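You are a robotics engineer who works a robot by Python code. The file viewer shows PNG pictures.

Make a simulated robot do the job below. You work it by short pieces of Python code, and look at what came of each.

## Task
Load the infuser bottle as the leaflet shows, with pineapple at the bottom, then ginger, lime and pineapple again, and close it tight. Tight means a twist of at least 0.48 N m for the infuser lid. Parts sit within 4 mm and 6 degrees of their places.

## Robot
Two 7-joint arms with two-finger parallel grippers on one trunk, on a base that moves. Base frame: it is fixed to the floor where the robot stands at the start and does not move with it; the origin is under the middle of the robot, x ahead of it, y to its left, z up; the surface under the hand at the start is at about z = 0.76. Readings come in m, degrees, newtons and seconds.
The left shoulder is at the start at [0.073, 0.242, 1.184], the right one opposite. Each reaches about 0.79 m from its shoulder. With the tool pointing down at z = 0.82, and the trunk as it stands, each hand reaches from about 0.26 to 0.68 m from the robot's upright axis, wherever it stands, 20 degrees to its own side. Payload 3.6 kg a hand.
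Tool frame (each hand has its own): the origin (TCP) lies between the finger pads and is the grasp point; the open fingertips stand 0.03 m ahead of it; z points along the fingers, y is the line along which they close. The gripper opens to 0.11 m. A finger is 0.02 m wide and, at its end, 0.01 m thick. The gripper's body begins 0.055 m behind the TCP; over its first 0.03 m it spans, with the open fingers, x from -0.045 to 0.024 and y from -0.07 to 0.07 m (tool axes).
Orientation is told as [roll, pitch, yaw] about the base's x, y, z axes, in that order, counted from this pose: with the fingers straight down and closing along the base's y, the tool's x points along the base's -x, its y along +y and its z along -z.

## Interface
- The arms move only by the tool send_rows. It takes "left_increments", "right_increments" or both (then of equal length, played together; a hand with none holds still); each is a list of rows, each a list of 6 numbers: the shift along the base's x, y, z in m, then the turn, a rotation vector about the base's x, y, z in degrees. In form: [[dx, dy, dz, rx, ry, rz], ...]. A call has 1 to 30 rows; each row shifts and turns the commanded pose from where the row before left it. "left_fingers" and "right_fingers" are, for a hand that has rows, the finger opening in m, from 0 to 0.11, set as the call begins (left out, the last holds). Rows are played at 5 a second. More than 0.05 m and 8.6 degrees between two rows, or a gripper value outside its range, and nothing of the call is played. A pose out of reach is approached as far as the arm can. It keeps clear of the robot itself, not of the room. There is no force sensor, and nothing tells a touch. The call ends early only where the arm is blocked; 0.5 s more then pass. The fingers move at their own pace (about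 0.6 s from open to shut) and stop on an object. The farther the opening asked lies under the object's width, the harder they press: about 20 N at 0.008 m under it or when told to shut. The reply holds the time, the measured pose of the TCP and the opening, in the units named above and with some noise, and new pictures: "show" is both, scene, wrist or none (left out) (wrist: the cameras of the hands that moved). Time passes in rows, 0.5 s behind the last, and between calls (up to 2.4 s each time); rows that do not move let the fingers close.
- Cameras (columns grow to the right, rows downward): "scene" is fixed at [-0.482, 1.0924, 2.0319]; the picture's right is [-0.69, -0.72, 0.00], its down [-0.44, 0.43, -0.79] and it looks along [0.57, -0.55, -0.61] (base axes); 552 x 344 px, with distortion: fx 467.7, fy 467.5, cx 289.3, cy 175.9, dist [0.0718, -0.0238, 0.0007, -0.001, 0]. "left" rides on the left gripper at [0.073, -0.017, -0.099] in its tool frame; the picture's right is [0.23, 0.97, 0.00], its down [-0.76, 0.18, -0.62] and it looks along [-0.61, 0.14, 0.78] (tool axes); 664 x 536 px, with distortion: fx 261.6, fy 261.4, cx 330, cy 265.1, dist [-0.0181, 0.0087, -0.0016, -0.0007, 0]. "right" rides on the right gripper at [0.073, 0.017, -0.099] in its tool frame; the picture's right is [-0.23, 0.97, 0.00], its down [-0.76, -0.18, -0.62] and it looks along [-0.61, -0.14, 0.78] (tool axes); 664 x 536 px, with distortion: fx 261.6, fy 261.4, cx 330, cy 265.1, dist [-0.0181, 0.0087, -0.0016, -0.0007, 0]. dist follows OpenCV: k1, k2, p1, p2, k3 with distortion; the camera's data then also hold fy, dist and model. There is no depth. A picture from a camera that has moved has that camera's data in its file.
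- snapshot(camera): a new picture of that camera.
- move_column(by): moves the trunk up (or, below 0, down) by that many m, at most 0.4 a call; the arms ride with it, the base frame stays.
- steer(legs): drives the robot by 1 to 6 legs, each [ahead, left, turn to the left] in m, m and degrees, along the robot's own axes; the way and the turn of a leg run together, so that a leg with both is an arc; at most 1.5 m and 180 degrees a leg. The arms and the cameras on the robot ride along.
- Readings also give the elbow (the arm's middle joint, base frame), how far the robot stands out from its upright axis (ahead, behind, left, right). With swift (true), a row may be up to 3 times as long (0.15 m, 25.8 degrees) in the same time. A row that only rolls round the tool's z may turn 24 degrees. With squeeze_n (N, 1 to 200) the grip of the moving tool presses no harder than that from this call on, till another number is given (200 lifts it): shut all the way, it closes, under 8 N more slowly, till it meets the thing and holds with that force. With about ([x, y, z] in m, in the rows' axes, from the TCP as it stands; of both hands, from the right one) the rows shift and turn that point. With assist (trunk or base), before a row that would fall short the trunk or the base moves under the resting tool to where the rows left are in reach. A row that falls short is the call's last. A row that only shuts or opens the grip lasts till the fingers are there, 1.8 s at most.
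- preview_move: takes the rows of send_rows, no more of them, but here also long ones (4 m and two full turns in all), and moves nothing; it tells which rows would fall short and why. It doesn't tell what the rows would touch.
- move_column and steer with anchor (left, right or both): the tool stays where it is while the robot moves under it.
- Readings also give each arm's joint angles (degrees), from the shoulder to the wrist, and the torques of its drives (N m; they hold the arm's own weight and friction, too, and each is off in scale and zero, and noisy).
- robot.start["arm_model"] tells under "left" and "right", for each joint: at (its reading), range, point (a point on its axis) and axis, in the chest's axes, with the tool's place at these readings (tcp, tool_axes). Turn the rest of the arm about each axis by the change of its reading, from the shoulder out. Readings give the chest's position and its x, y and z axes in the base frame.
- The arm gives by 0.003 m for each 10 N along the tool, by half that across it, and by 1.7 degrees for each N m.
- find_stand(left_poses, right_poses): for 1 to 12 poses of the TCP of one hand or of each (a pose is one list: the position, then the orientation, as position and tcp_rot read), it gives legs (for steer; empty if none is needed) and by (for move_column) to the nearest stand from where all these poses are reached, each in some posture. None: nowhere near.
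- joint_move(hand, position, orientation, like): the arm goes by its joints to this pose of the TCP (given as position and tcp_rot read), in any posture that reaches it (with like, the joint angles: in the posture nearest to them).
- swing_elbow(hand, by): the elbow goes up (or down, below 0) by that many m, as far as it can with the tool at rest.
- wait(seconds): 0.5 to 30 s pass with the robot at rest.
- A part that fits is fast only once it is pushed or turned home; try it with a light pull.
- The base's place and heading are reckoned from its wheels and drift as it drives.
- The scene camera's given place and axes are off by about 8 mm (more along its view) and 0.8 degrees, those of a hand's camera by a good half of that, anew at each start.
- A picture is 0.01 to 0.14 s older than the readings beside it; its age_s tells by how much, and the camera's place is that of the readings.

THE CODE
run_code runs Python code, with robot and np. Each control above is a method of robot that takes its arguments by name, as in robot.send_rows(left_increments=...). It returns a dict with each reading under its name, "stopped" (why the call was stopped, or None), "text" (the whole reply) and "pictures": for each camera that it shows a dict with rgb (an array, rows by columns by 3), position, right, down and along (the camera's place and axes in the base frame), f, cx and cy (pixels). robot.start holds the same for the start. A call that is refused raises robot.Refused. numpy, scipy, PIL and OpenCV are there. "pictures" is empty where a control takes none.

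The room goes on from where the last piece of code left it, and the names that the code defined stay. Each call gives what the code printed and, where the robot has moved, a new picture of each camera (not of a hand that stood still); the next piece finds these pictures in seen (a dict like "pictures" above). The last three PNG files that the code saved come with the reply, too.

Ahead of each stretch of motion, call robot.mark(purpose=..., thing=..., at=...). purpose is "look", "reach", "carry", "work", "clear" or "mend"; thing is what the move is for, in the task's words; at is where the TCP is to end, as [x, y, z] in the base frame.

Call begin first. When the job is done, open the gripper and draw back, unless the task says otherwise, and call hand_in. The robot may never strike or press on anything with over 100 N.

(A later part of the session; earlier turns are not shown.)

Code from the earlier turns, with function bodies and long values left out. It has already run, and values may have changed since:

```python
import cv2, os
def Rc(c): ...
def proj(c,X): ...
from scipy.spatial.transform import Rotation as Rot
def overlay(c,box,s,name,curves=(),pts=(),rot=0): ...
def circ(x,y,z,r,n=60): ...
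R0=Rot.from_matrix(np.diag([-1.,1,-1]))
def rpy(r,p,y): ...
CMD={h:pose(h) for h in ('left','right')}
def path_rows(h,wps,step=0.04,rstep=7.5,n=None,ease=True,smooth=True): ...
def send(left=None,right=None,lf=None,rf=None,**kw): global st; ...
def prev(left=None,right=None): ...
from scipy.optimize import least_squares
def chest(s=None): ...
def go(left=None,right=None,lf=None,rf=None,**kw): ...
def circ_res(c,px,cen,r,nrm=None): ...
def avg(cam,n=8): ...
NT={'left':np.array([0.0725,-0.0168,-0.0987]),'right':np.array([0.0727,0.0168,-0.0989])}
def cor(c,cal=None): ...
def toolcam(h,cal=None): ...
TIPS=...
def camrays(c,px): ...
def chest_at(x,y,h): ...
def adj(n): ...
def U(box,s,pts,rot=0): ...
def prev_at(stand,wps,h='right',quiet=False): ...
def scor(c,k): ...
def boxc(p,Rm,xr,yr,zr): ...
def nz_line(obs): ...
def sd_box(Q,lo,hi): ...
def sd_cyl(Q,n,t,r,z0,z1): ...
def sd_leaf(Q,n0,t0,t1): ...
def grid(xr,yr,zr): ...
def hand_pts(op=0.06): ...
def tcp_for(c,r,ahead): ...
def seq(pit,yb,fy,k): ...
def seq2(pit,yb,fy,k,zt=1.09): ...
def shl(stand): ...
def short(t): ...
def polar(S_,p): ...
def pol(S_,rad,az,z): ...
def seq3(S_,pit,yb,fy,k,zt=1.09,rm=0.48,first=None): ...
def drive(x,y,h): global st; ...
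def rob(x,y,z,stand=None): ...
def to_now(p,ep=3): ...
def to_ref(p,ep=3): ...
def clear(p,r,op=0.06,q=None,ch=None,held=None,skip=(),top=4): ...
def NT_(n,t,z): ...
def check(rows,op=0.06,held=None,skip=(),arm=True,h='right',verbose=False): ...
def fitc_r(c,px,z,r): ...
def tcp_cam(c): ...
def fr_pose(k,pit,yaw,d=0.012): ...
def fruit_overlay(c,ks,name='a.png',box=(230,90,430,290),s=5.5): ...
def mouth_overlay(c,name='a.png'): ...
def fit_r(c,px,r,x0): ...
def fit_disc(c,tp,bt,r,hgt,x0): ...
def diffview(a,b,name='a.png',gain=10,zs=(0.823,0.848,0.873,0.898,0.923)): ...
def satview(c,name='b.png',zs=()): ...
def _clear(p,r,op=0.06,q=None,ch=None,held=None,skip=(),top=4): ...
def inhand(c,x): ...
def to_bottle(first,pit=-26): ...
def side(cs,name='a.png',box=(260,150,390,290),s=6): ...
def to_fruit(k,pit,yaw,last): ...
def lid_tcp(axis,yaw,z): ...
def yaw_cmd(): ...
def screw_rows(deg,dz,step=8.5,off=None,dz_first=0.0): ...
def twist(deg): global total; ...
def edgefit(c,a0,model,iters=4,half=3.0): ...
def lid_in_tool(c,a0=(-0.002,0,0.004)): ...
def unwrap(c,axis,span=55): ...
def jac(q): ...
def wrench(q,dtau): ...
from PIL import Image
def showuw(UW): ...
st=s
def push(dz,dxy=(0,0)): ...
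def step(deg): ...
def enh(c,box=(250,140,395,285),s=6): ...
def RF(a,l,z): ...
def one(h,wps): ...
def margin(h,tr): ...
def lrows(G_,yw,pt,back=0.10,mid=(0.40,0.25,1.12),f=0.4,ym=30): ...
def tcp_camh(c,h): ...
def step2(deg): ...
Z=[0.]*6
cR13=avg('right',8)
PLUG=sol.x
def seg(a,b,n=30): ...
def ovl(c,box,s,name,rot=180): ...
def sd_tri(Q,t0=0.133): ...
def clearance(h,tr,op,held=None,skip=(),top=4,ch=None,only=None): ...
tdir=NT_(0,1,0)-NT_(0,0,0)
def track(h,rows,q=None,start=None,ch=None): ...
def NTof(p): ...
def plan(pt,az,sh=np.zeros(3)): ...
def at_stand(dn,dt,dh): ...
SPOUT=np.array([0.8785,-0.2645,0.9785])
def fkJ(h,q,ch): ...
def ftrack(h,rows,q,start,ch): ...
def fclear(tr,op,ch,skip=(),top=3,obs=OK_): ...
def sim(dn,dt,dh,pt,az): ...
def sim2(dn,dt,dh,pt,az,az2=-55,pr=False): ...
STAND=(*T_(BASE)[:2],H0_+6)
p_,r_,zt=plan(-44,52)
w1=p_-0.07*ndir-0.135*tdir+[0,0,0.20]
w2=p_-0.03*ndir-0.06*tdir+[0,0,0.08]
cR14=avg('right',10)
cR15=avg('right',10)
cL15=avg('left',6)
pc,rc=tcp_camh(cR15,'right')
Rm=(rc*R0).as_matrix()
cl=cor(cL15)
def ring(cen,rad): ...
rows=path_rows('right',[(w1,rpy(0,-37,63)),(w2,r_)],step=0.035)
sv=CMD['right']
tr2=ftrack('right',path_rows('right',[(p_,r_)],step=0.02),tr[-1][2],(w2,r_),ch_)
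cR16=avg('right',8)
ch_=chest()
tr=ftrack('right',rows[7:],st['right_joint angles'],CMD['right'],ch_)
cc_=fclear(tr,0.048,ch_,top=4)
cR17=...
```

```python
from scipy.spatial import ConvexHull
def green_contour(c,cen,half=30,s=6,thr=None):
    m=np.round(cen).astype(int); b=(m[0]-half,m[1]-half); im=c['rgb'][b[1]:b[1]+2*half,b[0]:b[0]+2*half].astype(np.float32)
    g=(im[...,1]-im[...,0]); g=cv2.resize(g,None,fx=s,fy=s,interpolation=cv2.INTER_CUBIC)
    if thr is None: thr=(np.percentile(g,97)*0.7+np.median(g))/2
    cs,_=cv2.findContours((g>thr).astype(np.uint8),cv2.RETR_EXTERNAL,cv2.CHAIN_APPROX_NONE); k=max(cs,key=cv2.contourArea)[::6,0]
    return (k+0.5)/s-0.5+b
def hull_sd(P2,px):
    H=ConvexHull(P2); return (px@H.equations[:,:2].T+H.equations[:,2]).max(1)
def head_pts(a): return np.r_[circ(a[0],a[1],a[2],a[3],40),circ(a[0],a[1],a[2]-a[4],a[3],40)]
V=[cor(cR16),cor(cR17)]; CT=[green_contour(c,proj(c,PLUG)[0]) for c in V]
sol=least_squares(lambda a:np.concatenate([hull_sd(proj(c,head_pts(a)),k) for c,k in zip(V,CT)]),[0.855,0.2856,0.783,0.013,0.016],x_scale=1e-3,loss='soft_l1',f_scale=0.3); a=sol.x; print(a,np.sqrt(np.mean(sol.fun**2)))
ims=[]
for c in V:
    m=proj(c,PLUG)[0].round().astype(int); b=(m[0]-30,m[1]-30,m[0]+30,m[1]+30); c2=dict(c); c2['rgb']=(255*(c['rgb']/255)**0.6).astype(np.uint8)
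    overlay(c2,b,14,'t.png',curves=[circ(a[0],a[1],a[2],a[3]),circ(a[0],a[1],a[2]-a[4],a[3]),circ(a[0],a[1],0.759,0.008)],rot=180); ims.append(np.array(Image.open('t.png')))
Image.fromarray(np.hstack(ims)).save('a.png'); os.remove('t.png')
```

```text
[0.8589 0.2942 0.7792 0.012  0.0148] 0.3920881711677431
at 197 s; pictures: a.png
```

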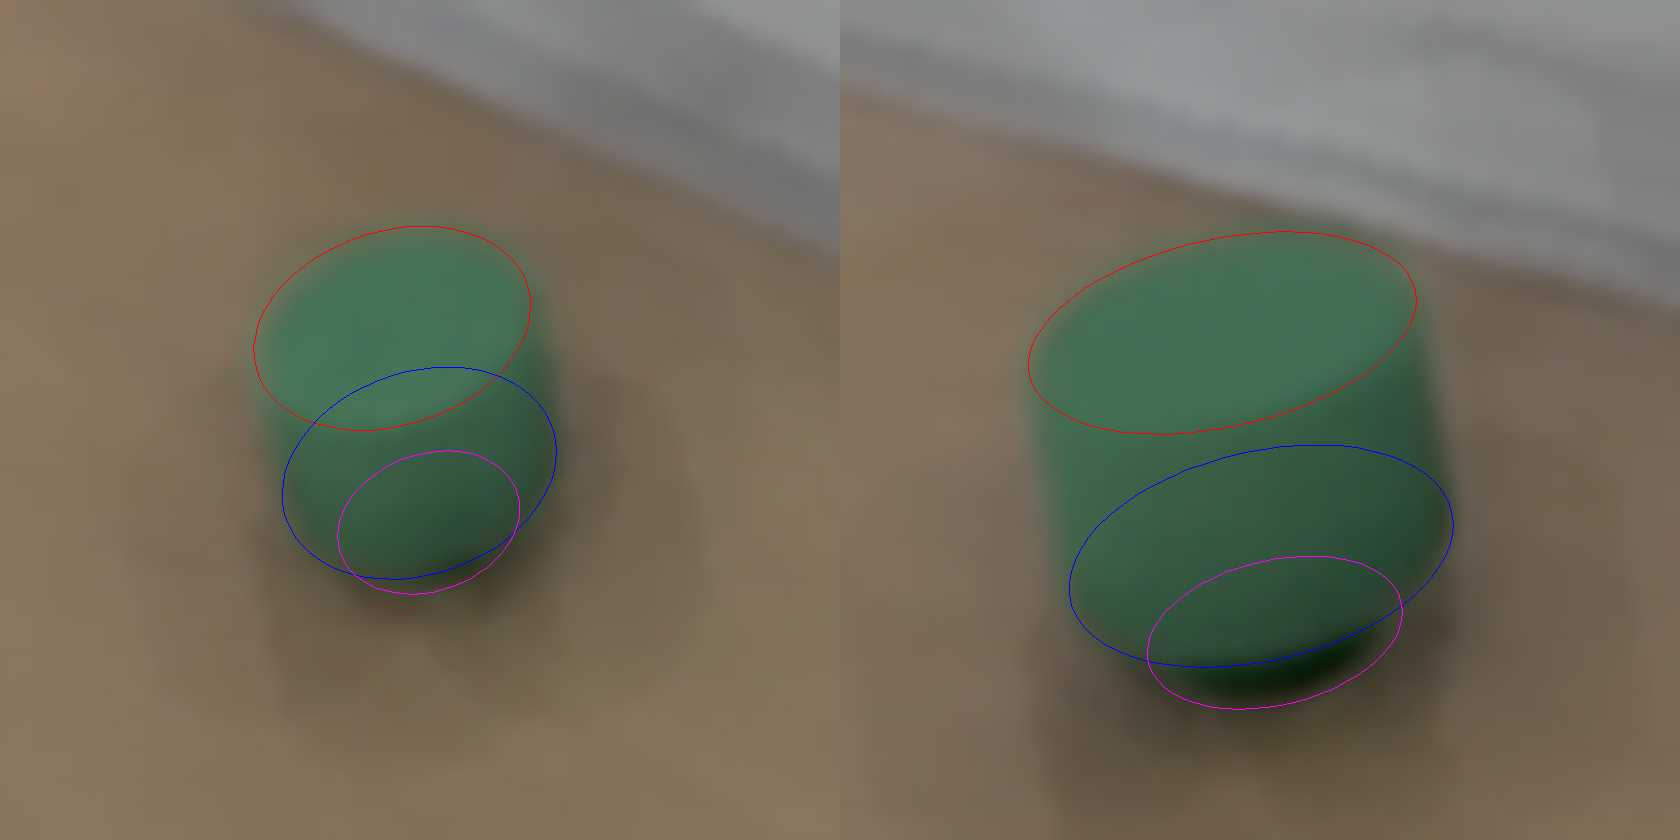

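```python
HC=np.array([0.857,0.291,0.7745]); r_=rpy(0,-44,63); Rg=(r_*R0); zt=Rg.apply([0,0,1.])
GP=HC-Rg.apply([0.0041,0,0.0239]); pre=GP-0.032*zt; print(GP,pre)
rows=path_rows('right',[(pre,r_)],step=0.022)
ch_=chest(); tr=ftrack('right',rows,st['right_joint angles'],CMD['right'],ch_); print(len(rows),fclear(tr,0.048,ch_,top=5))
s=go(right=rows); cR18=avg('right',16); print(tcp_cam(cR18))
V=[cor(cR16),cor(cR17),cor(cR18)]; CT=[green_contour(c,proj(c,HC)[0],half=34) for c in V]
sol=least_squares(lambda a:np.concatenate([hull_sd(proj(c,head_pts(a)),k) for c,k in zip(V,CT)]),a,x_scale=1e-3,loss='soft_l1',f_scale=0.3); a=sol.x; print(a,np.sqrt(np.mean(sol.fun**2)))
def showplug(V,a,name='a.png',zb=0.759,rs=0.007):
    ims=[]
    for c in V:
        m=proj(c,[a[0],a[1],a[2]-0.01])[0].round().astype(int); b=(m[0]-34,m[1]-34,m[0]+34,m[1]+34); c2=dict(c); c2['rgb']=(255*(c['rgb']/255)**0.55).astype(np.uint8)
        overlay(c2,b,9,'t.png',curves=[circ(a[0],a[1],a[2],a[3]),circ(a[0],a[1],a[2]-a[4],a[3]),circ(a[0],a[1],zb,rs)],rot=180); ims.append(np.array(Image.open('t.png')))
    Image.fromarray(np.hstack(ims)).save(name); os.remove('t.png')
showplug([cor(cR15)]+V[1:],a)
```

```text
[0.8508 0.2788 0.7945] [0.8407 0.259  0.8176]
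5 [(0.021, 'fing', 'wall', 4), (0.026, 'body', 'infleaf', 0), (0.026, 'body', 'wall', 4), (0.029, 'fing', 'table', 4), (0.029, 'wrist', 'infleaf', 4)]
every row is in reach
t 199.1 stopped: None
right [0.8421, 0.2594, 0.8173] [-0.1, -43.9, 62.8] open 0.0481 | cmd [0.8407 0.259  0.8176] [  0. -44.  63.]
   q [80.5, 76.1, -119.7, 61.3, -3.5, 26.5, 80.3] tau [10.13, 4.23, 4.34, -1.51, 0.44, 0.05, -0.1] elbow [0.5816, 0.0516, 1.1411]
(array([0.842 , 0.2579, 0.8174]), array([ -0.0762, -43.8724,  62.852 ]))
[0.8574 0.2916 0.7812 0.0117 0.0147] 0.5444975304703381
at 199 s; pictures: scene, right, a.png
```

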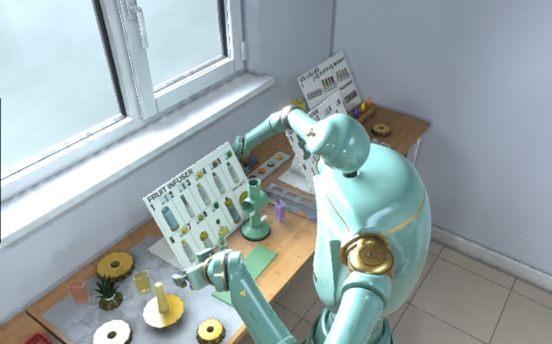

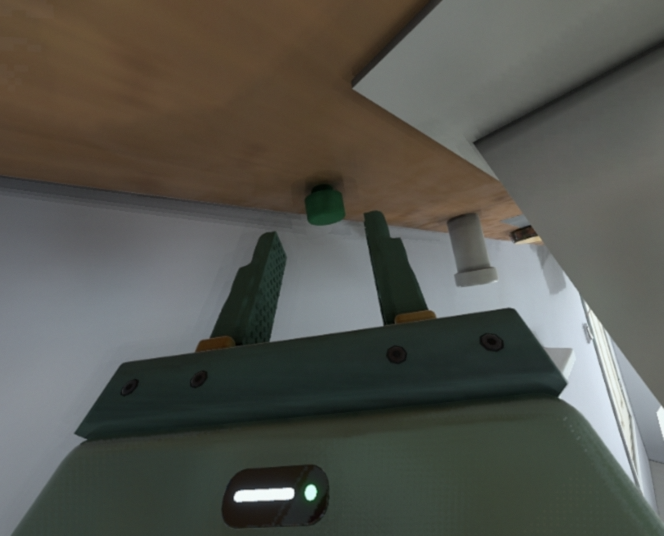

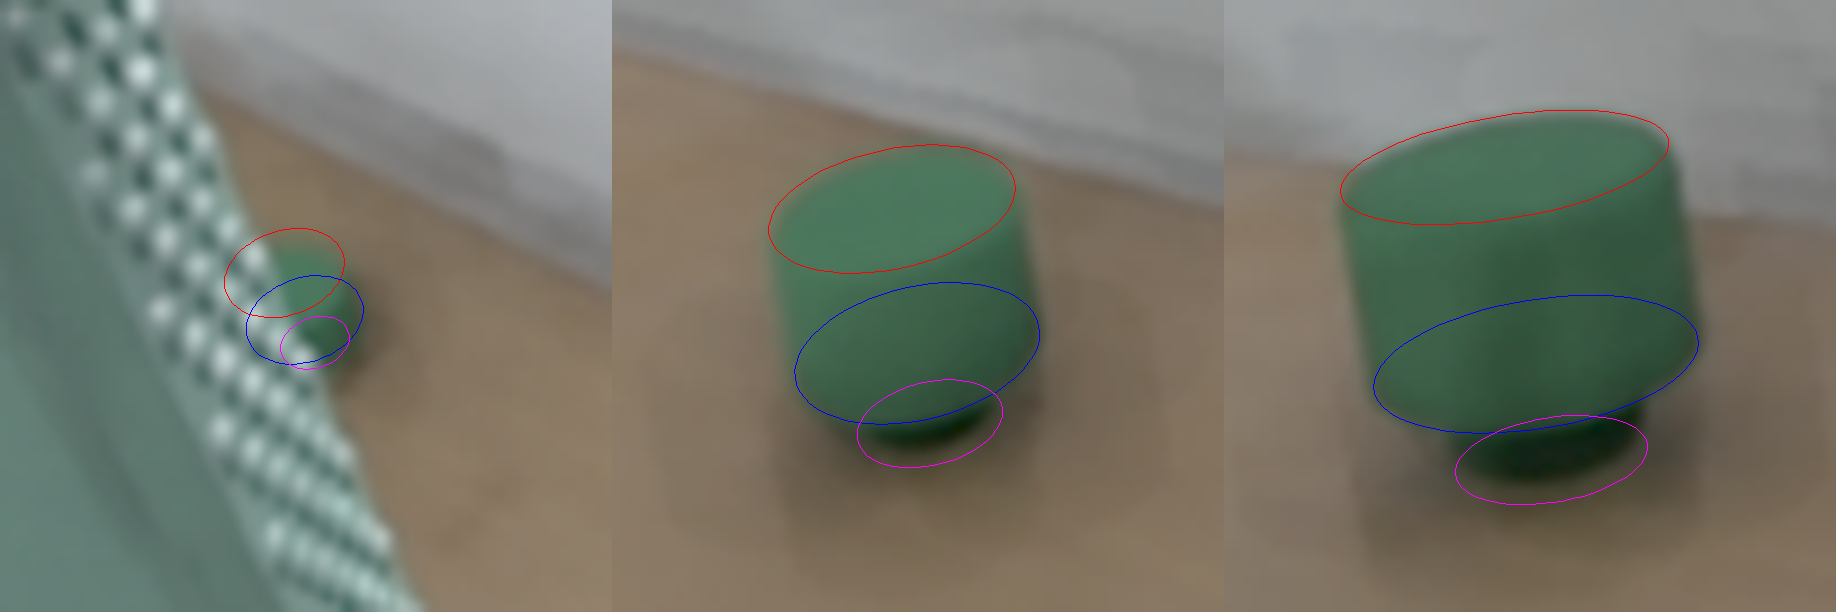

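```python
def head_in_tool(c,a,zc):
    cc=cor(c); k=green_contour(cc,proj(cc,[a[0],a[1],a[2]-0.007])[0],half=36)
    v=np.array([a[0],a[1],0])-cc['position']*[1,1,0]; v/=np.linalg.norm(v); l=np.array([-v[1],v[0],0])
    f=lambda u:np.array([a[0]+u[0]*l[0],a[1]+u[0]*l[1],a[2]+u[1],u[2],a[4]])
    s_=least_squares(lambda u:hull_sd(proj(cc,head_pts(f(u))),k),[0,0,a[3]],x_scale=1e-3,loss='soft_l1',f_scale=0.3); b=f(s_.x)
    pc,rc=tcp_camh(c,'right'); return (rc*R0).inv().apply(np.array([b[0],b[1],b[2]-zc])-pc),b
ht,b=head_in_tool(cR18,a,0.0067); print(ht,b)
d=Rg.apply(ht-[0.0041,0,0.0239]); print(d)
rows=path_rows('right',[(CMD['right'][0]+d,r_)],step=0.012)
ch_=chest(); tr=ftrack('right',rows,st['right_joint angles'],CMD['right'],ch_); print(len(rows),CMD['right'][0]+d,fclear(tr,0.048,ch_,top=5))
s=go(right=rows); cR19=avg('right',16); print(tcp_cam(cR19))
print(head_in_tool(cR19,a,0.0067))
V=[cor(cR16),cor(cR17),cor(cR18),cor(cR19)]; CT=[green_contour(c,proj(c,HC)[0],half=34) for c in V]
sol=least_squares(lambda a:np.concatenate([hull_sd(proj(c,head_pts(a)),k) for c,k in zip(V,CT)]),a,x_scale=1e-3,loss='soft_l1',f_scale=0.3); a4_=sol.x; print(a4_,np.sqrt(np.mean(sol.fun**2)))
im=(255*(cR19['rgb']/255)**0.6).astype(np.uint8); Image.fromarray(im).crop((240,170,410,290)).resize((1360,960),Image.LANCZOS).rotate(180).save('a.png')
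```

```text
[0.003  0.0019 0.0565] [0.8574 0.2916 0.7813 0.0115 0.0147]
[ 0.009   0.0217 -0.0227]
4 [0.8497 0.2808 0.7949] [(0.006, 'fing', 'table', 3), (0.008, 'fing', 'wall', 3), (0.013, 'body', 'wall', 3), (0.025, 'wrist', 'infleaf', 2), (0.031, 'cam', 'table', 3)]
every row is in reach
t 200.2 stopped: None
right [0.8495, 0.2819, 0.7951] [0.0, -43.9, 62.8] open 0.0481 | cmd [0.8497 0.2808 0.7949] [  0. -44.  63.]
   q [74.6, 69.4, -116.6, 52.9, 0.9, 28.6, 77.2] tau [11.16, 6.78, 3.81, -1.58, 0.51, -0.04, -0.08] elbow [0.5849, 0.0802, 1.1214]
(array([0.85  , 0.2818, 0.7953]), array([  0.1533, -43.7529,  62.8321]))
(array([ 0.0056, -0.0005,  0.0237]), array([0.8561, 0.2926, 0.781 , 0.0112, 0.0147]))
[0.8578 0.293  0.7806 0.0118 0.0146] 1.1037009725202587
at 200 s; pictures: scene, right, a.png
```

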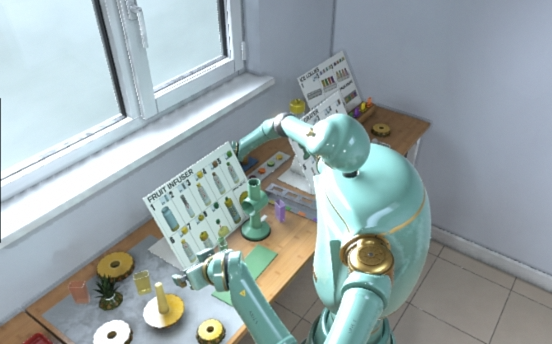

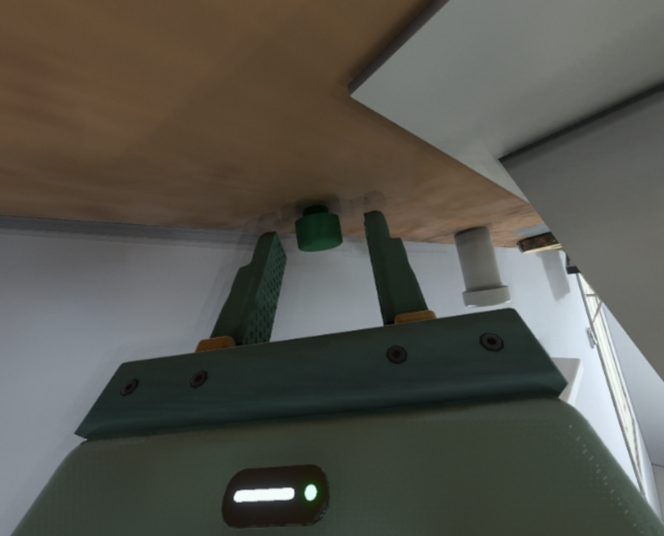

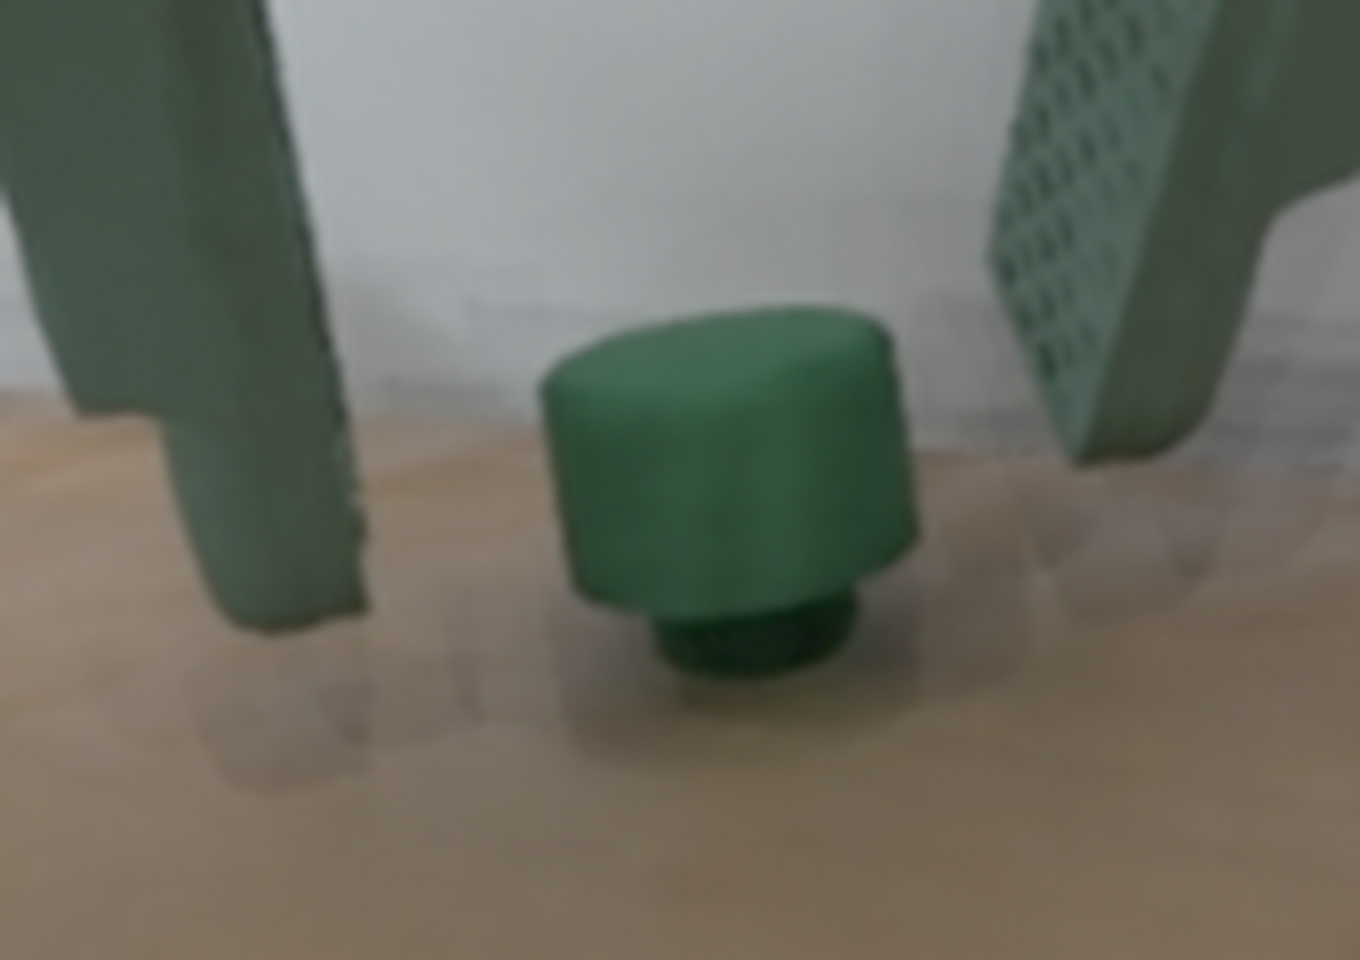

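```python
t=toolcam('right'); box=(240,170,410,290)
def toimg(u,v,box=box,s=8): return np.array([box[2]-u/s-0.5,box[3]-v/s-0.5])
obs_=np.array([toimg(368,610),toimg(1078,465),toimg(990,262)])
X=np.array([[0.01,0.02405,0.03],[0.01,-0.02405,0.03],[-0.01,-0.02405,0.03]]); print(obs_,proj(t,X))
print(t['position'],NT['right'])
t['rgb']=im
cur=[np.array([[0.01,sg*0.02405,-0.03],[0.01,sg*0.02405,0.03],[-0.01,sg*0.02405,0.03],[-0.01,sg*0.02405,-0.03]]) for sg in (1,-1)]
overlay(t,(220,190,440,350),6,'a.png',curves=cur,rot=180)
print(TIPS)
```

```text
[[363.5   213.25 ]
 [274.75  231.375]
 [285.75  256.75 ]] [[361.6571 212.2861]
 [276.151  229.626 ]
 [287.657  257.4434]]
[ 0.0778  0.022  -0.096 ] [ 0.0727  0.0168 -0.0989]
{'right': ([[0.0095, 0.055, 0.03], [-0.0095, 0.055, 0.03], [0.0095, -0.055, 0.03], [-0.0095, -0.055, 0.03]], [(420.9, 200.9), (421.3, 232.0), (225.75, 240.9), (240.1, 265.3)]), 'left': ([[0.0095, -0.055, 0.03], [-0.0095, -0.055, 0.03], [0.0095, 0.055, 0.03], [-0.0095, 0.055, 0.03]], [(225.75, 182.8), (226.2, 214.9), (420.75, 225.5), (407.7, 250.75)])}
at 200 s; pictures: a.png
```

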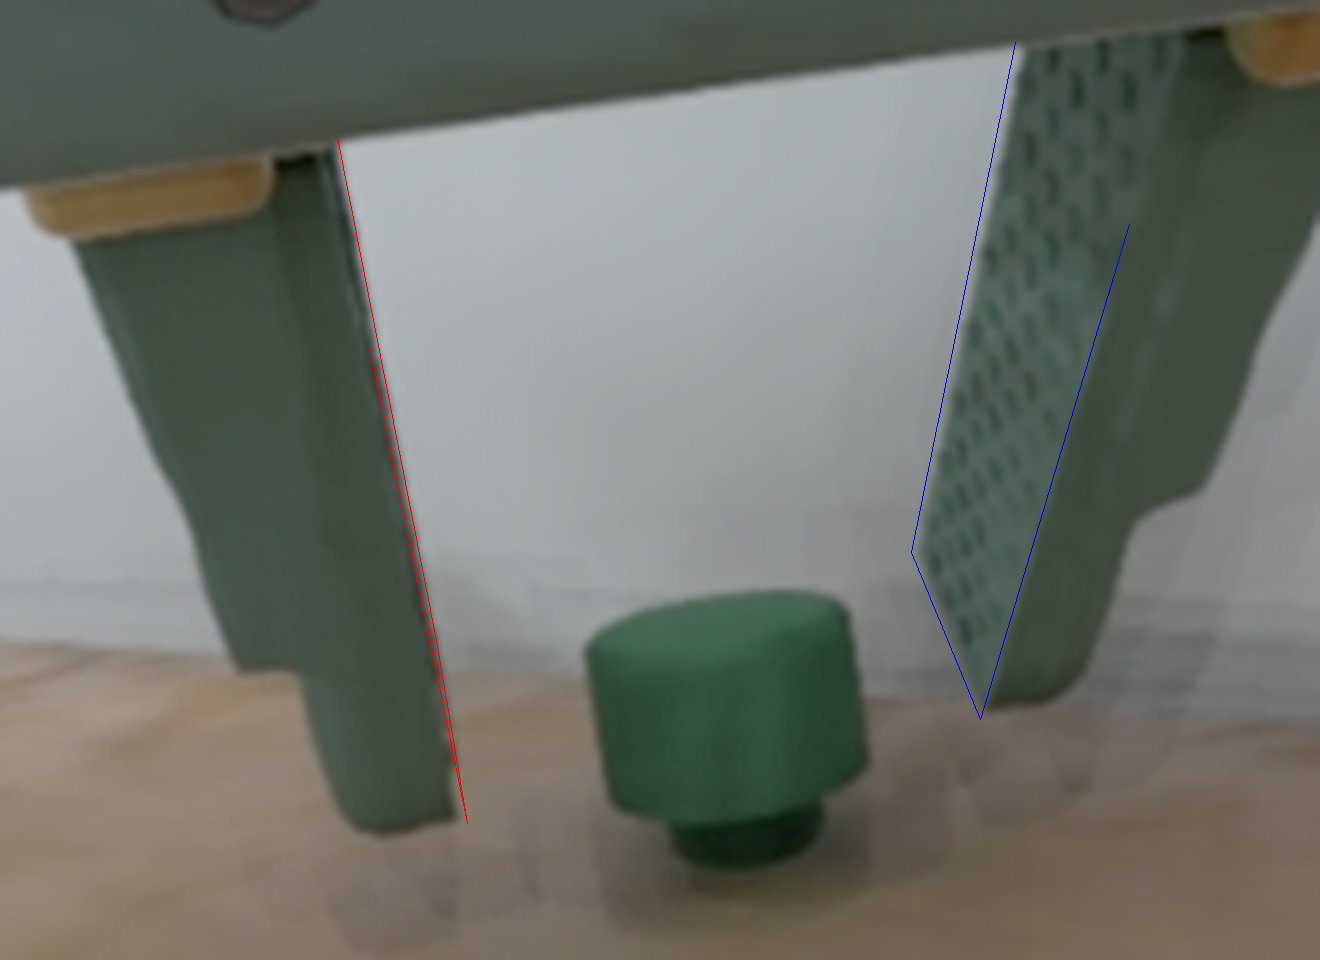

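```python
d=Rg.apply([0.0015,-0.0005,-0.0002])
s=send(right=[[float(d[0]),float(d[1]),float(d[2]),0,0,0]])
s=send(right=[Z]*3,rf=0.012)
GRASP=CMD['right'][0].copy()
cR20=avg('right',16); print(tcp_cam(cR20))
im=(255*(cR20['rgb']/255)**0.6).astype(np.uint8); Image.fromarray(im).crop((240,170,410,290)).resize((1360,960),Image.LANCZOS).rotate(180).save('a.png')
```

```text
t 200.8 stopped: None
right [0.8506, 0.2813, 0.7957] [0.0, -43.9, 62.8] open 0.0481 | cmd [0.8496 0.2795 0.794 ] [  0. -44.  63.]
   q [74.0, 69.3, -116.1, 52.7, 1.3, 28.7, 76.7] tau [10.7, 6.51, 4.07, -1.5, 0.52, -0.1, -0.14] elbow [0.5844, 0.0826, 1.1188]
t 201.8 stopped: None
right [0.8509, 0.2816, 0.7961] [0.0, -43.9, 62.8] open 0.0236 | cmd [0.8496 0.2795 0.794 ] [  0. -44.  63.]
   q [74.1, 69.3, -116.3, 52.6, 1.2, 28.7, 76.9] tau [11.07, 6.42, 4.22, -1.51, 0.47, 0.02, -0.11] elbow [0.5848, 0.0853, 1.1184]
(array([0.8511, 0.2798, 0.7945]), array([  0.0407, -43.8516,  62.9233]))
at 202 s; pictures: scene, right, a.png
```

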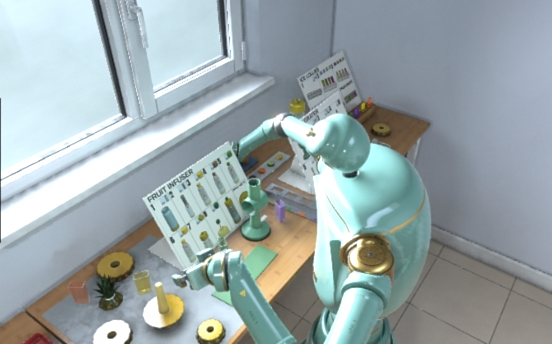

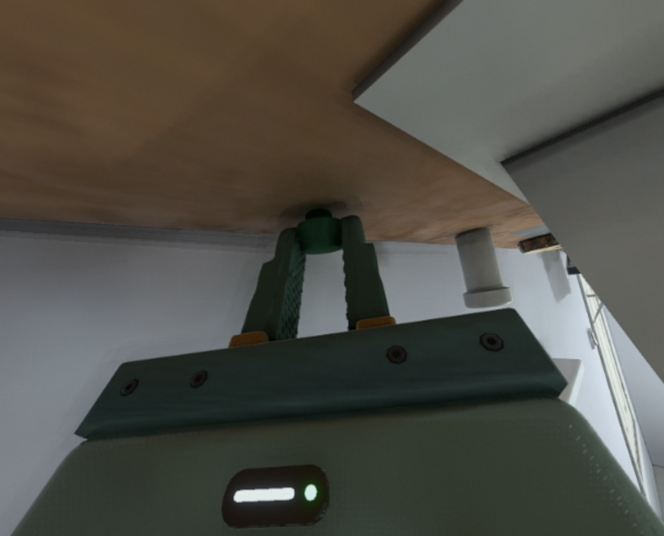

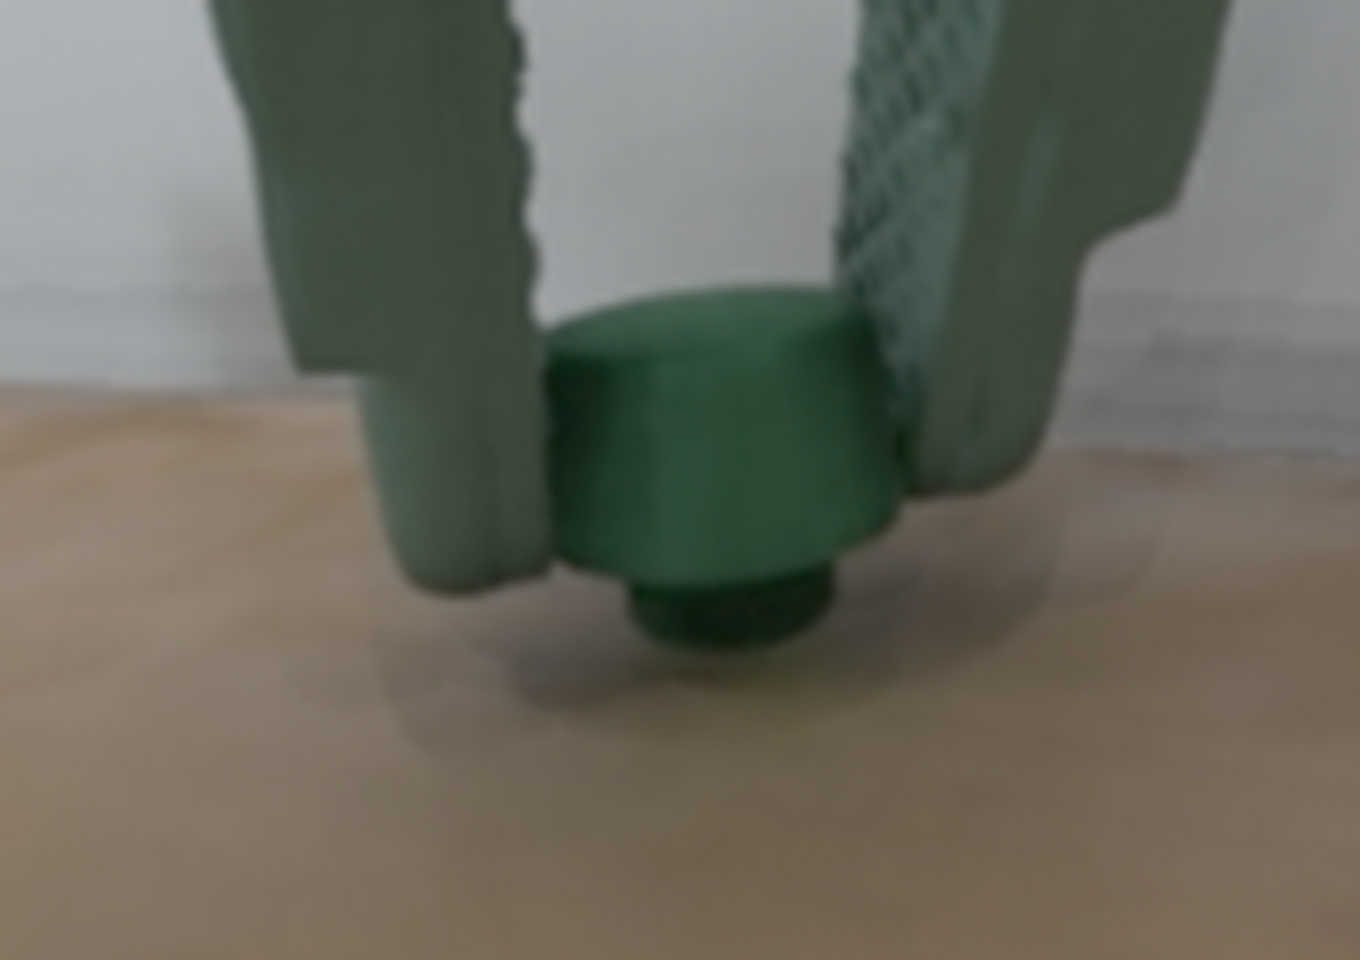

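```python
S4_=st['robot x, y, heading']; S5_=(0.1487,0.0056,47.6)
def rel(Sa,Sb):
    Zr=Rot.from_euler('z',Sb[2]-Sa[2],degrees=True); return (lambda p:Zr.apply(p-np.array([Sa[0],Sa[1],0]))+[Sb[0],Sb[1],0]),Zr
T45,Z45=rel(S4_,S5_); T54,Z54=rel(S5_,S4_)
r2=rpy(0,-44,76); PH=np.array([0.0045,0,0.024])
FIN=SPOUT+[0,0,0.0085]-(r2*R0).apply(PH); print(FIN,NTof(FIN))
ARR=FIN+[0,0,0.085]+0.01*tdir; E_=T54(ARR); rE=Z54*r2; print(NTof(E_))
rows=path_rows('right',[(GRASP-0.012*zt+[0,0,0.012],r_),(w2-0.004*tdir,r_),(w1-0.005*tdir,rpy(0,-44,66)),(E_,rE)],step=0.038)
ch_=chest(); tr=ftrack('right',rows,st['right_joint angles'],CMD['right'],ch_); print(len(rows),tr[-1][2].round(0),fclear(tr[1:],0.024,ch_,top=6))
# the ride
qE=tr[-1][2]; worst=[]
for f in np.linspace(0,1,8):
    Sf=np.array(S4_)*(1-f)+np.array(S5_)*f; Tf,Zf=rel(S4_,Sf); chf=(Tf(ch_[0]),Zf.as_matrix()@ch_[1])
    worst+=fclear([(Tf(E_),Zf*rE,qE,0)],0.024,chf,top=1)
print(worst)
sv=CMD['right']; CMD['right']=(ARR,r2); rows2=path_rows('right',[(FIN-[0,0,0.008],r2)],step=0.02); CMD['right']=sv
tr2=ftrack('right',rows2,qE,(ARR,r2),chf); print(tr2[-1][2].round(0),tr2[-1][3],fclear(tr2,0.024,chf,top=4))
prev(right=rows)
```

```text
[ 0.8752 -0.2775  1.0074] [ 0.8   -0.448  1.007]
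[ 0.792 -0.116  1.092]
12 [ 87. 108. -76.  58. -77. 102.  71.] [(0.026, 'fore', 'grleaf', 2), (0.028, 'body', 'wall', 0), (0.029, 'body', 'infleaf', 1), (0.032, 'fing', 'wall', 0), (0.033, 'wrist', 'infleaf', 0), (0.035, 'cam', 'grleaf', 6)]
[(0.084, 'fing', 'sill', 0), (0.082, 'fing', 'sill', 0), (0.08, 'fing', 'sill', 0), (0.079, 'fing', 'sill', 0), (0.077, 'fing', 'sill', 0), (0.076, 'fing', 'sill', 0), (0.075, 'fing', 'sill', 0), (0.079, 'fing', 'sill', 0)]
[ 93. 106. -99.  55. -62.  90.  63.] 1.7777466271790612e-08 [(0.039, 'cam', 'grleaf', 5), (0.052, 'body', 'lolleaf', 5), (0.058, 'body', 'grleaf', 5), (0.079, 'fing', 'sill', 0)]
every row is in reach
at 202 s; pictures: scene
```

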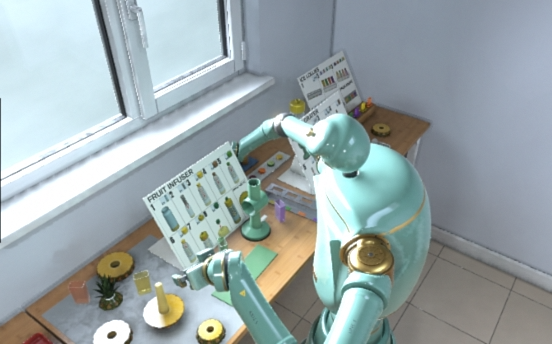

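```python
robot.mark(purpose='carry',thing='green plug',at=[float(v) for v in FIN])
s=go(right=rows); cR21=avg('right',12)
side([cR20,cR21],box=(270,190,380,275),s=8)
```

```text
every row is in reach
t 204.7 stopped: None
right [0.801, 0.0465, 1.0922] [0.2, -44.0, 81.6] open 0.0237 | cmd [0.8008 0.0459 1.0924] [ -0. -44.  82.]
   q [82.3, 108.3, -74.4, 58.4, -73.9, 100.2, 70.4] tau [1.91, 5.51, 6.39, 0.87, 0.82, 0.04, -0.07] elbow [0.4931, -0.0801, 1.2146]
at 205 s; pictures: scene, right, a.png
```

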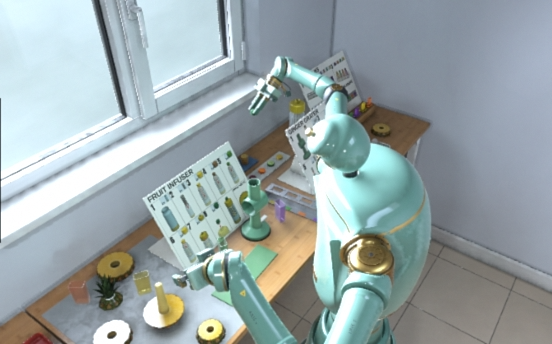

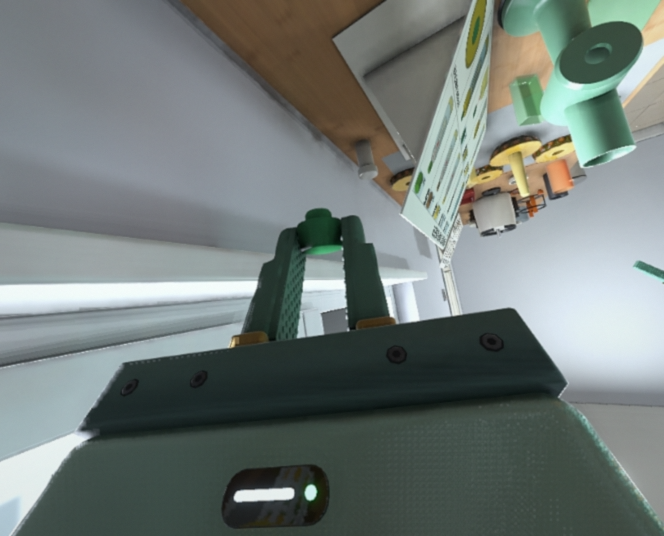

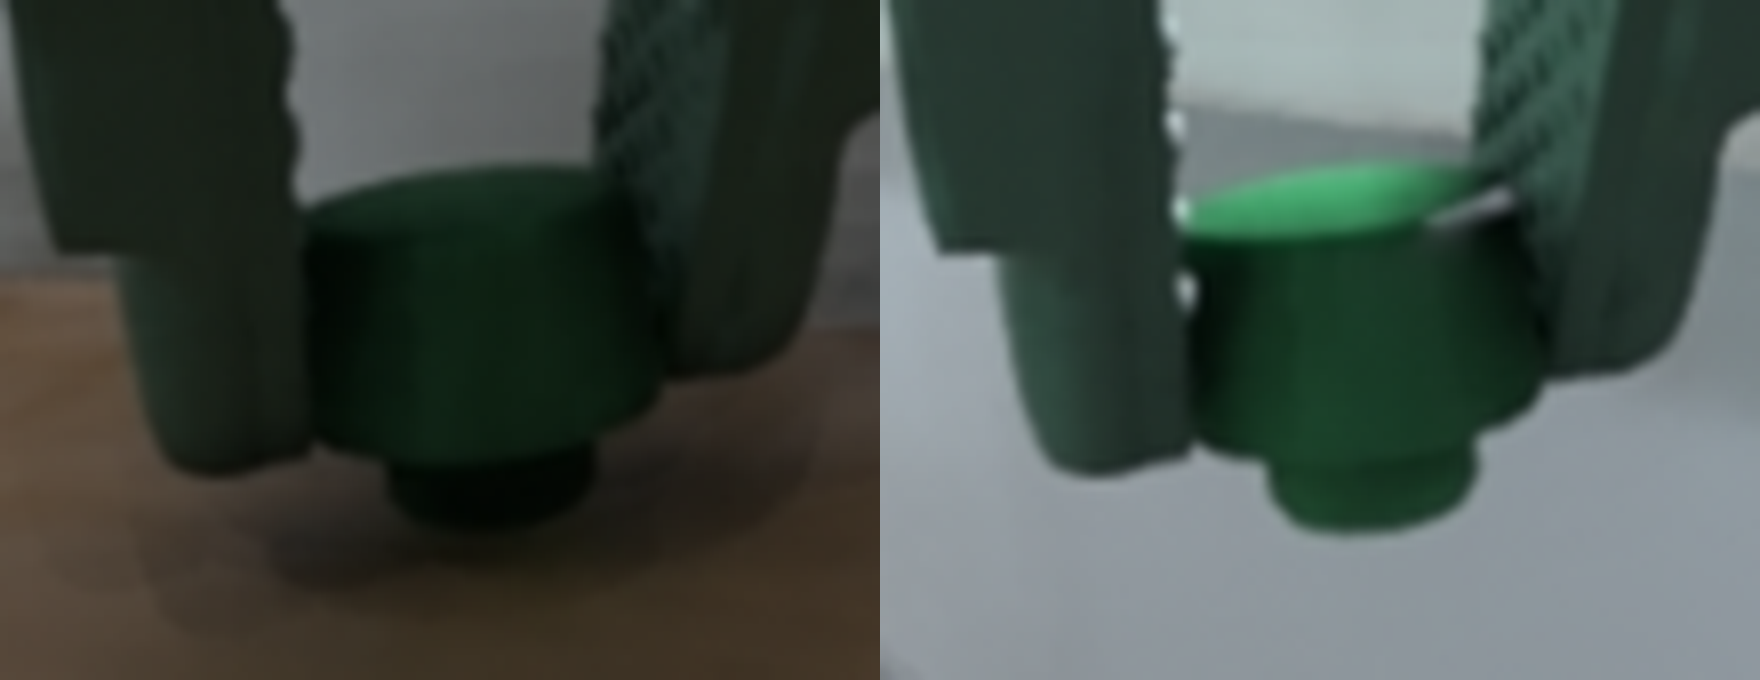

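```python
pre_cmd=CMD['right']; Sa=st['robot x, y, heading']
drive(*S5_)
Tq,Zq=rel(Sa,st['robot x, y, heading']); CMD['right']=(Tq(pre_cmd[0]),Zq*pre_cmd[1]); print(CMD['right'][0],CMD['right'][1].as_euler('xyz',degrees=True))
cR22=avg('right',16); cL22=avg('left',10); cS22=avg('scene',10); print(tcp_cam(cR22))
cc=cor(cR22); m=proj(cc,SPOUT)[0].round().astype(int); print(m)
overlay(cc,(m[0]-75,max(m[1]-70,0),m[0]+75,m[1]+50),8,'a.png',curves=[circ(*SPOUT,0.011),circ(*SPOUT[:2],0.965,0.0317),circ(*SPOUT[:2],0.928,0.0349)],rot=180)
```

```text
[0.1526, -0.0008, 47.5] [0.538, 0.306, 0.585, 0.836]
t 207.5 stopped: None
left [0.3376, 0.4619, 1.161] [-0.2, -49.9, -11.9] open 0.1095 | cmd [0.3376 0.4619 1.161 ] [ -0.2 -49.9 -11.9]
   q [91.5, 64.8, -62.1, 122.5, 119.8, -70.3, 18.5] tau [12.12, 0.85, 6.23, -1.7, -0.08, 0.66, 0.0] elbow [-0.0766, 0.5182, 1.1826]
right [0.8743, -0.2736, 1.0924] [0.2, -44.0, 75.3] open 0.0237 | cmd [ 0.8743 -0.2736  1.0924] [  0.2 -44.   75.3]
   q [82.2, 108.2, -74.2, 58.4, -73.9, 100.3, 70.5] tau [2.49, 5.05, 5.9, 0.32, 0.87, 0.08, -0.13] elbow [0.5566, -0.3632, 1.2119]
[ 0.8766 -0.2754  1.0924] [ -0.  -44.   75.9]
(array([ 0.8737, -0.2747,  1.0916]), array([  0.1795, -43.8922,  75.4827]))
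[292  82]
at 207 s; pictures: scene, right, left, a.png
```

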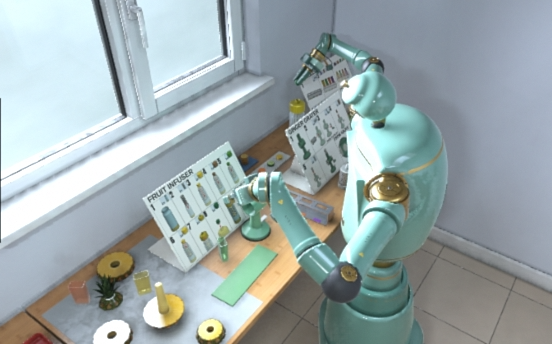

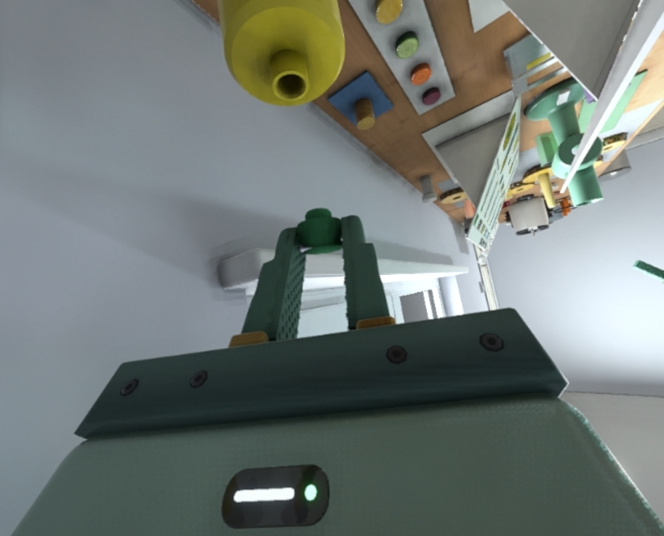

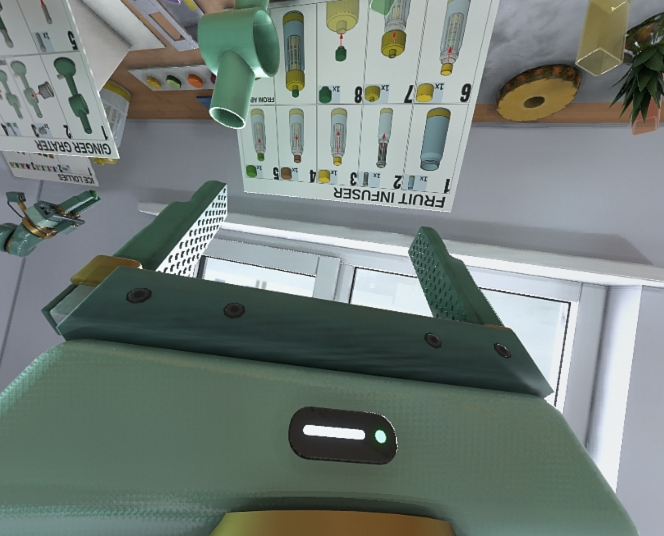

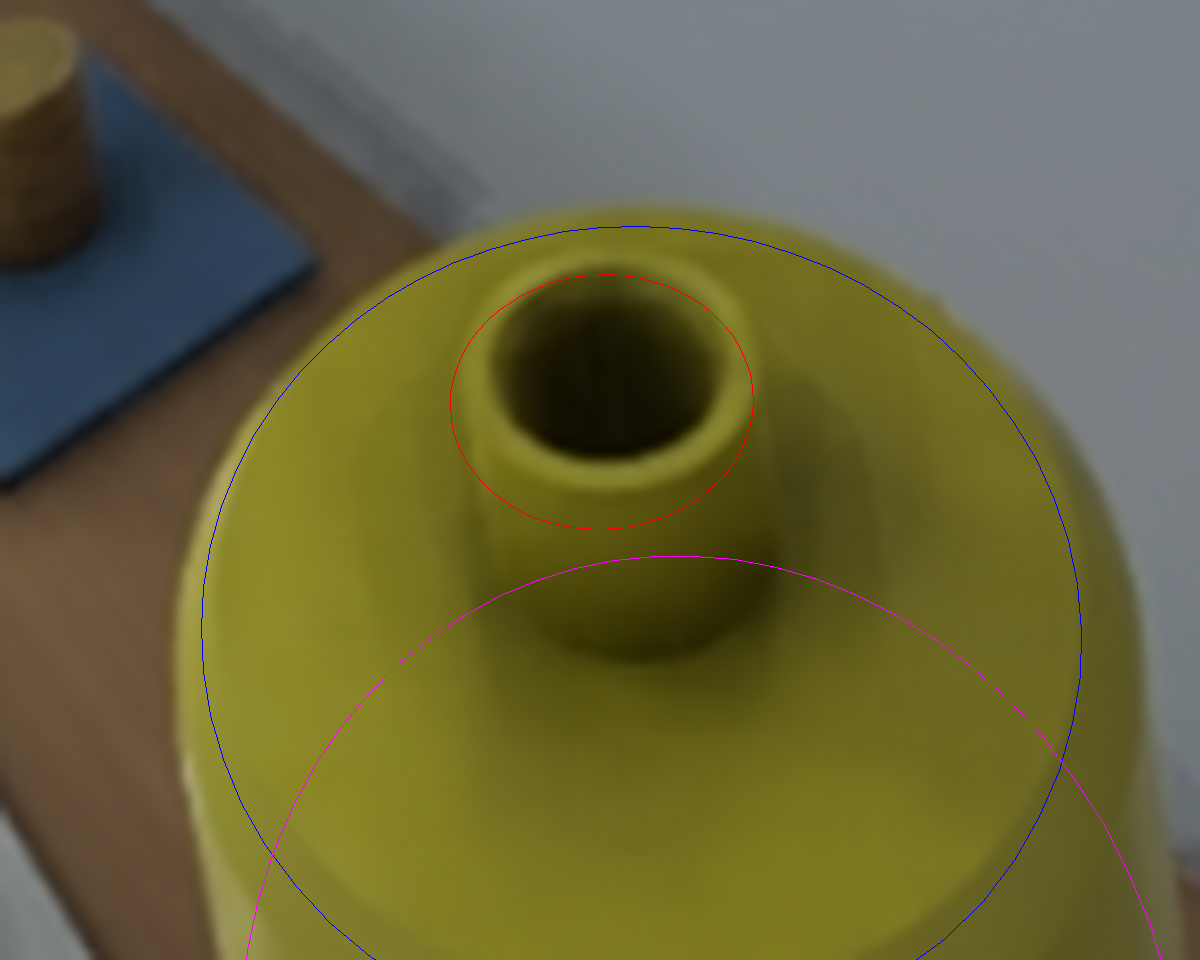

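```python
def arc(c0,half,n=21): return np.radians(np.linspace(c0-half,c0+half,n))
def lidmodel(x,y,z,g,az,lowview=False):
    rf,ri,ro,h=g
    m=[([x,y,z],rf,arc(az,50)),([x,y,z+h],ri,arc(az+180,75)),([x,y,z+h],ro,arc(az+180,50)),([x,y,z],rf,arc(az+180,60))]
    return m
def edges(c,items,half=2.0):
    img=cv2.GaussianBlur(cv2.cvtColor(c['rgb'],cv2.COLOR_RGB2LAB).astype(np.float32),(0,0),0.5); obs=[]
    for cen,r,angs in items:
        X=np.array(cen)+r*np.c_[np.cos(angs),np.sin(angs),0*angs]; p=proj(c,X); t=proj(c,np.array(cen)+r*np.c_[np.cos(angs+0.01),np.sin(angs+0.01),0*angs])-p; n_=np.c_[t[:,1],-t[:,0]];n_/=np.linalg.norm(n_,axis=1)[:,None]
        ss=np.arange(-half,half+0.01,0.1); Q=p[:,None]+ss[None,:,None]*n_[:,None]
        v=cv2.remap(img,Q[...,0].astype(np.float32),Q[...,1].astype(np.float32),cv2.INTER_CUBIC); g=np.linalg.norm(v[:,6:]-v[:,:-6],axis=2); k=g.argmax(1); obs.append(p+ss[k+3][:,None]*n_)
    return obs
tA=toolcam('right'); tA['rgb']=cR13['rgb']; tB=toolcam('right'); tB['rgb']=cR14['rgb']
side([cR13,cR14],name='b.png',box=(245,130,400,320),s=5)
# tool frame: z points down, the camera looks along -x
def tm(u,dz): return [([u[0],u[1],u[2]+dz],u[3],arc(185,50)),([u[0],u[1],u[2]+dz-u[6]],u[4],arc(10,80)),([u[0],u[1],u[2]+dz-u[6]],u[5],arc(10,50)),([u[0],u[1],u[2]+dz],u[3],arc(10,60))]
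LA=lid_in_tool(cR13,(0.0,0,0.001))[0]; LB=lid_in_tool(cR14,(0.001,0,0.0722))[0]
for nm,t_,L_ in (('A',tA,LA),('B',tB,LB)):
    u=np.r_[L_,0.0317,0.0085,0.0108,0.0140]
    for it in range(4):
        ob=edges(t_,tm(u,0),half=2.0 if it else 2.6)
        f=lambda w:np.concatenate([circ_res(t_,o,cen,r) for o,(cen,r,_) in zip(ob,tm(np.r_[w[:3],0.0317,w[3:]],0))])
        s_=least_squares(f,np.r_[u[:3],u[4:]],x_scale=1e-3,loss='soft_l1',f_scale=0.3); u=np.r_[s_.x[:3],0.0317,s_.x[3:]]
    print(nm,u.round(5),np.sqrt(np.mean(s_.fun**2))); globals()['u'+nm]=u
    overlay(t_,(245,130,400,320),5,nm+'.png',curves=[circ(*cen,r) for cen,r,_ in tm(u,0)[:3]],rot=180)
```

```text
A [-0.0014 -0.0001  0.0019  0.0317  0.0084  0.0106  0.0139] 0.41601242728252624
B [0.0012 0.0001 0.0728 0.0317 0.0078 0.0078 0.0109] 0.6096824393738847
at 207 s; pictures: b.png, A.png, B.png
```

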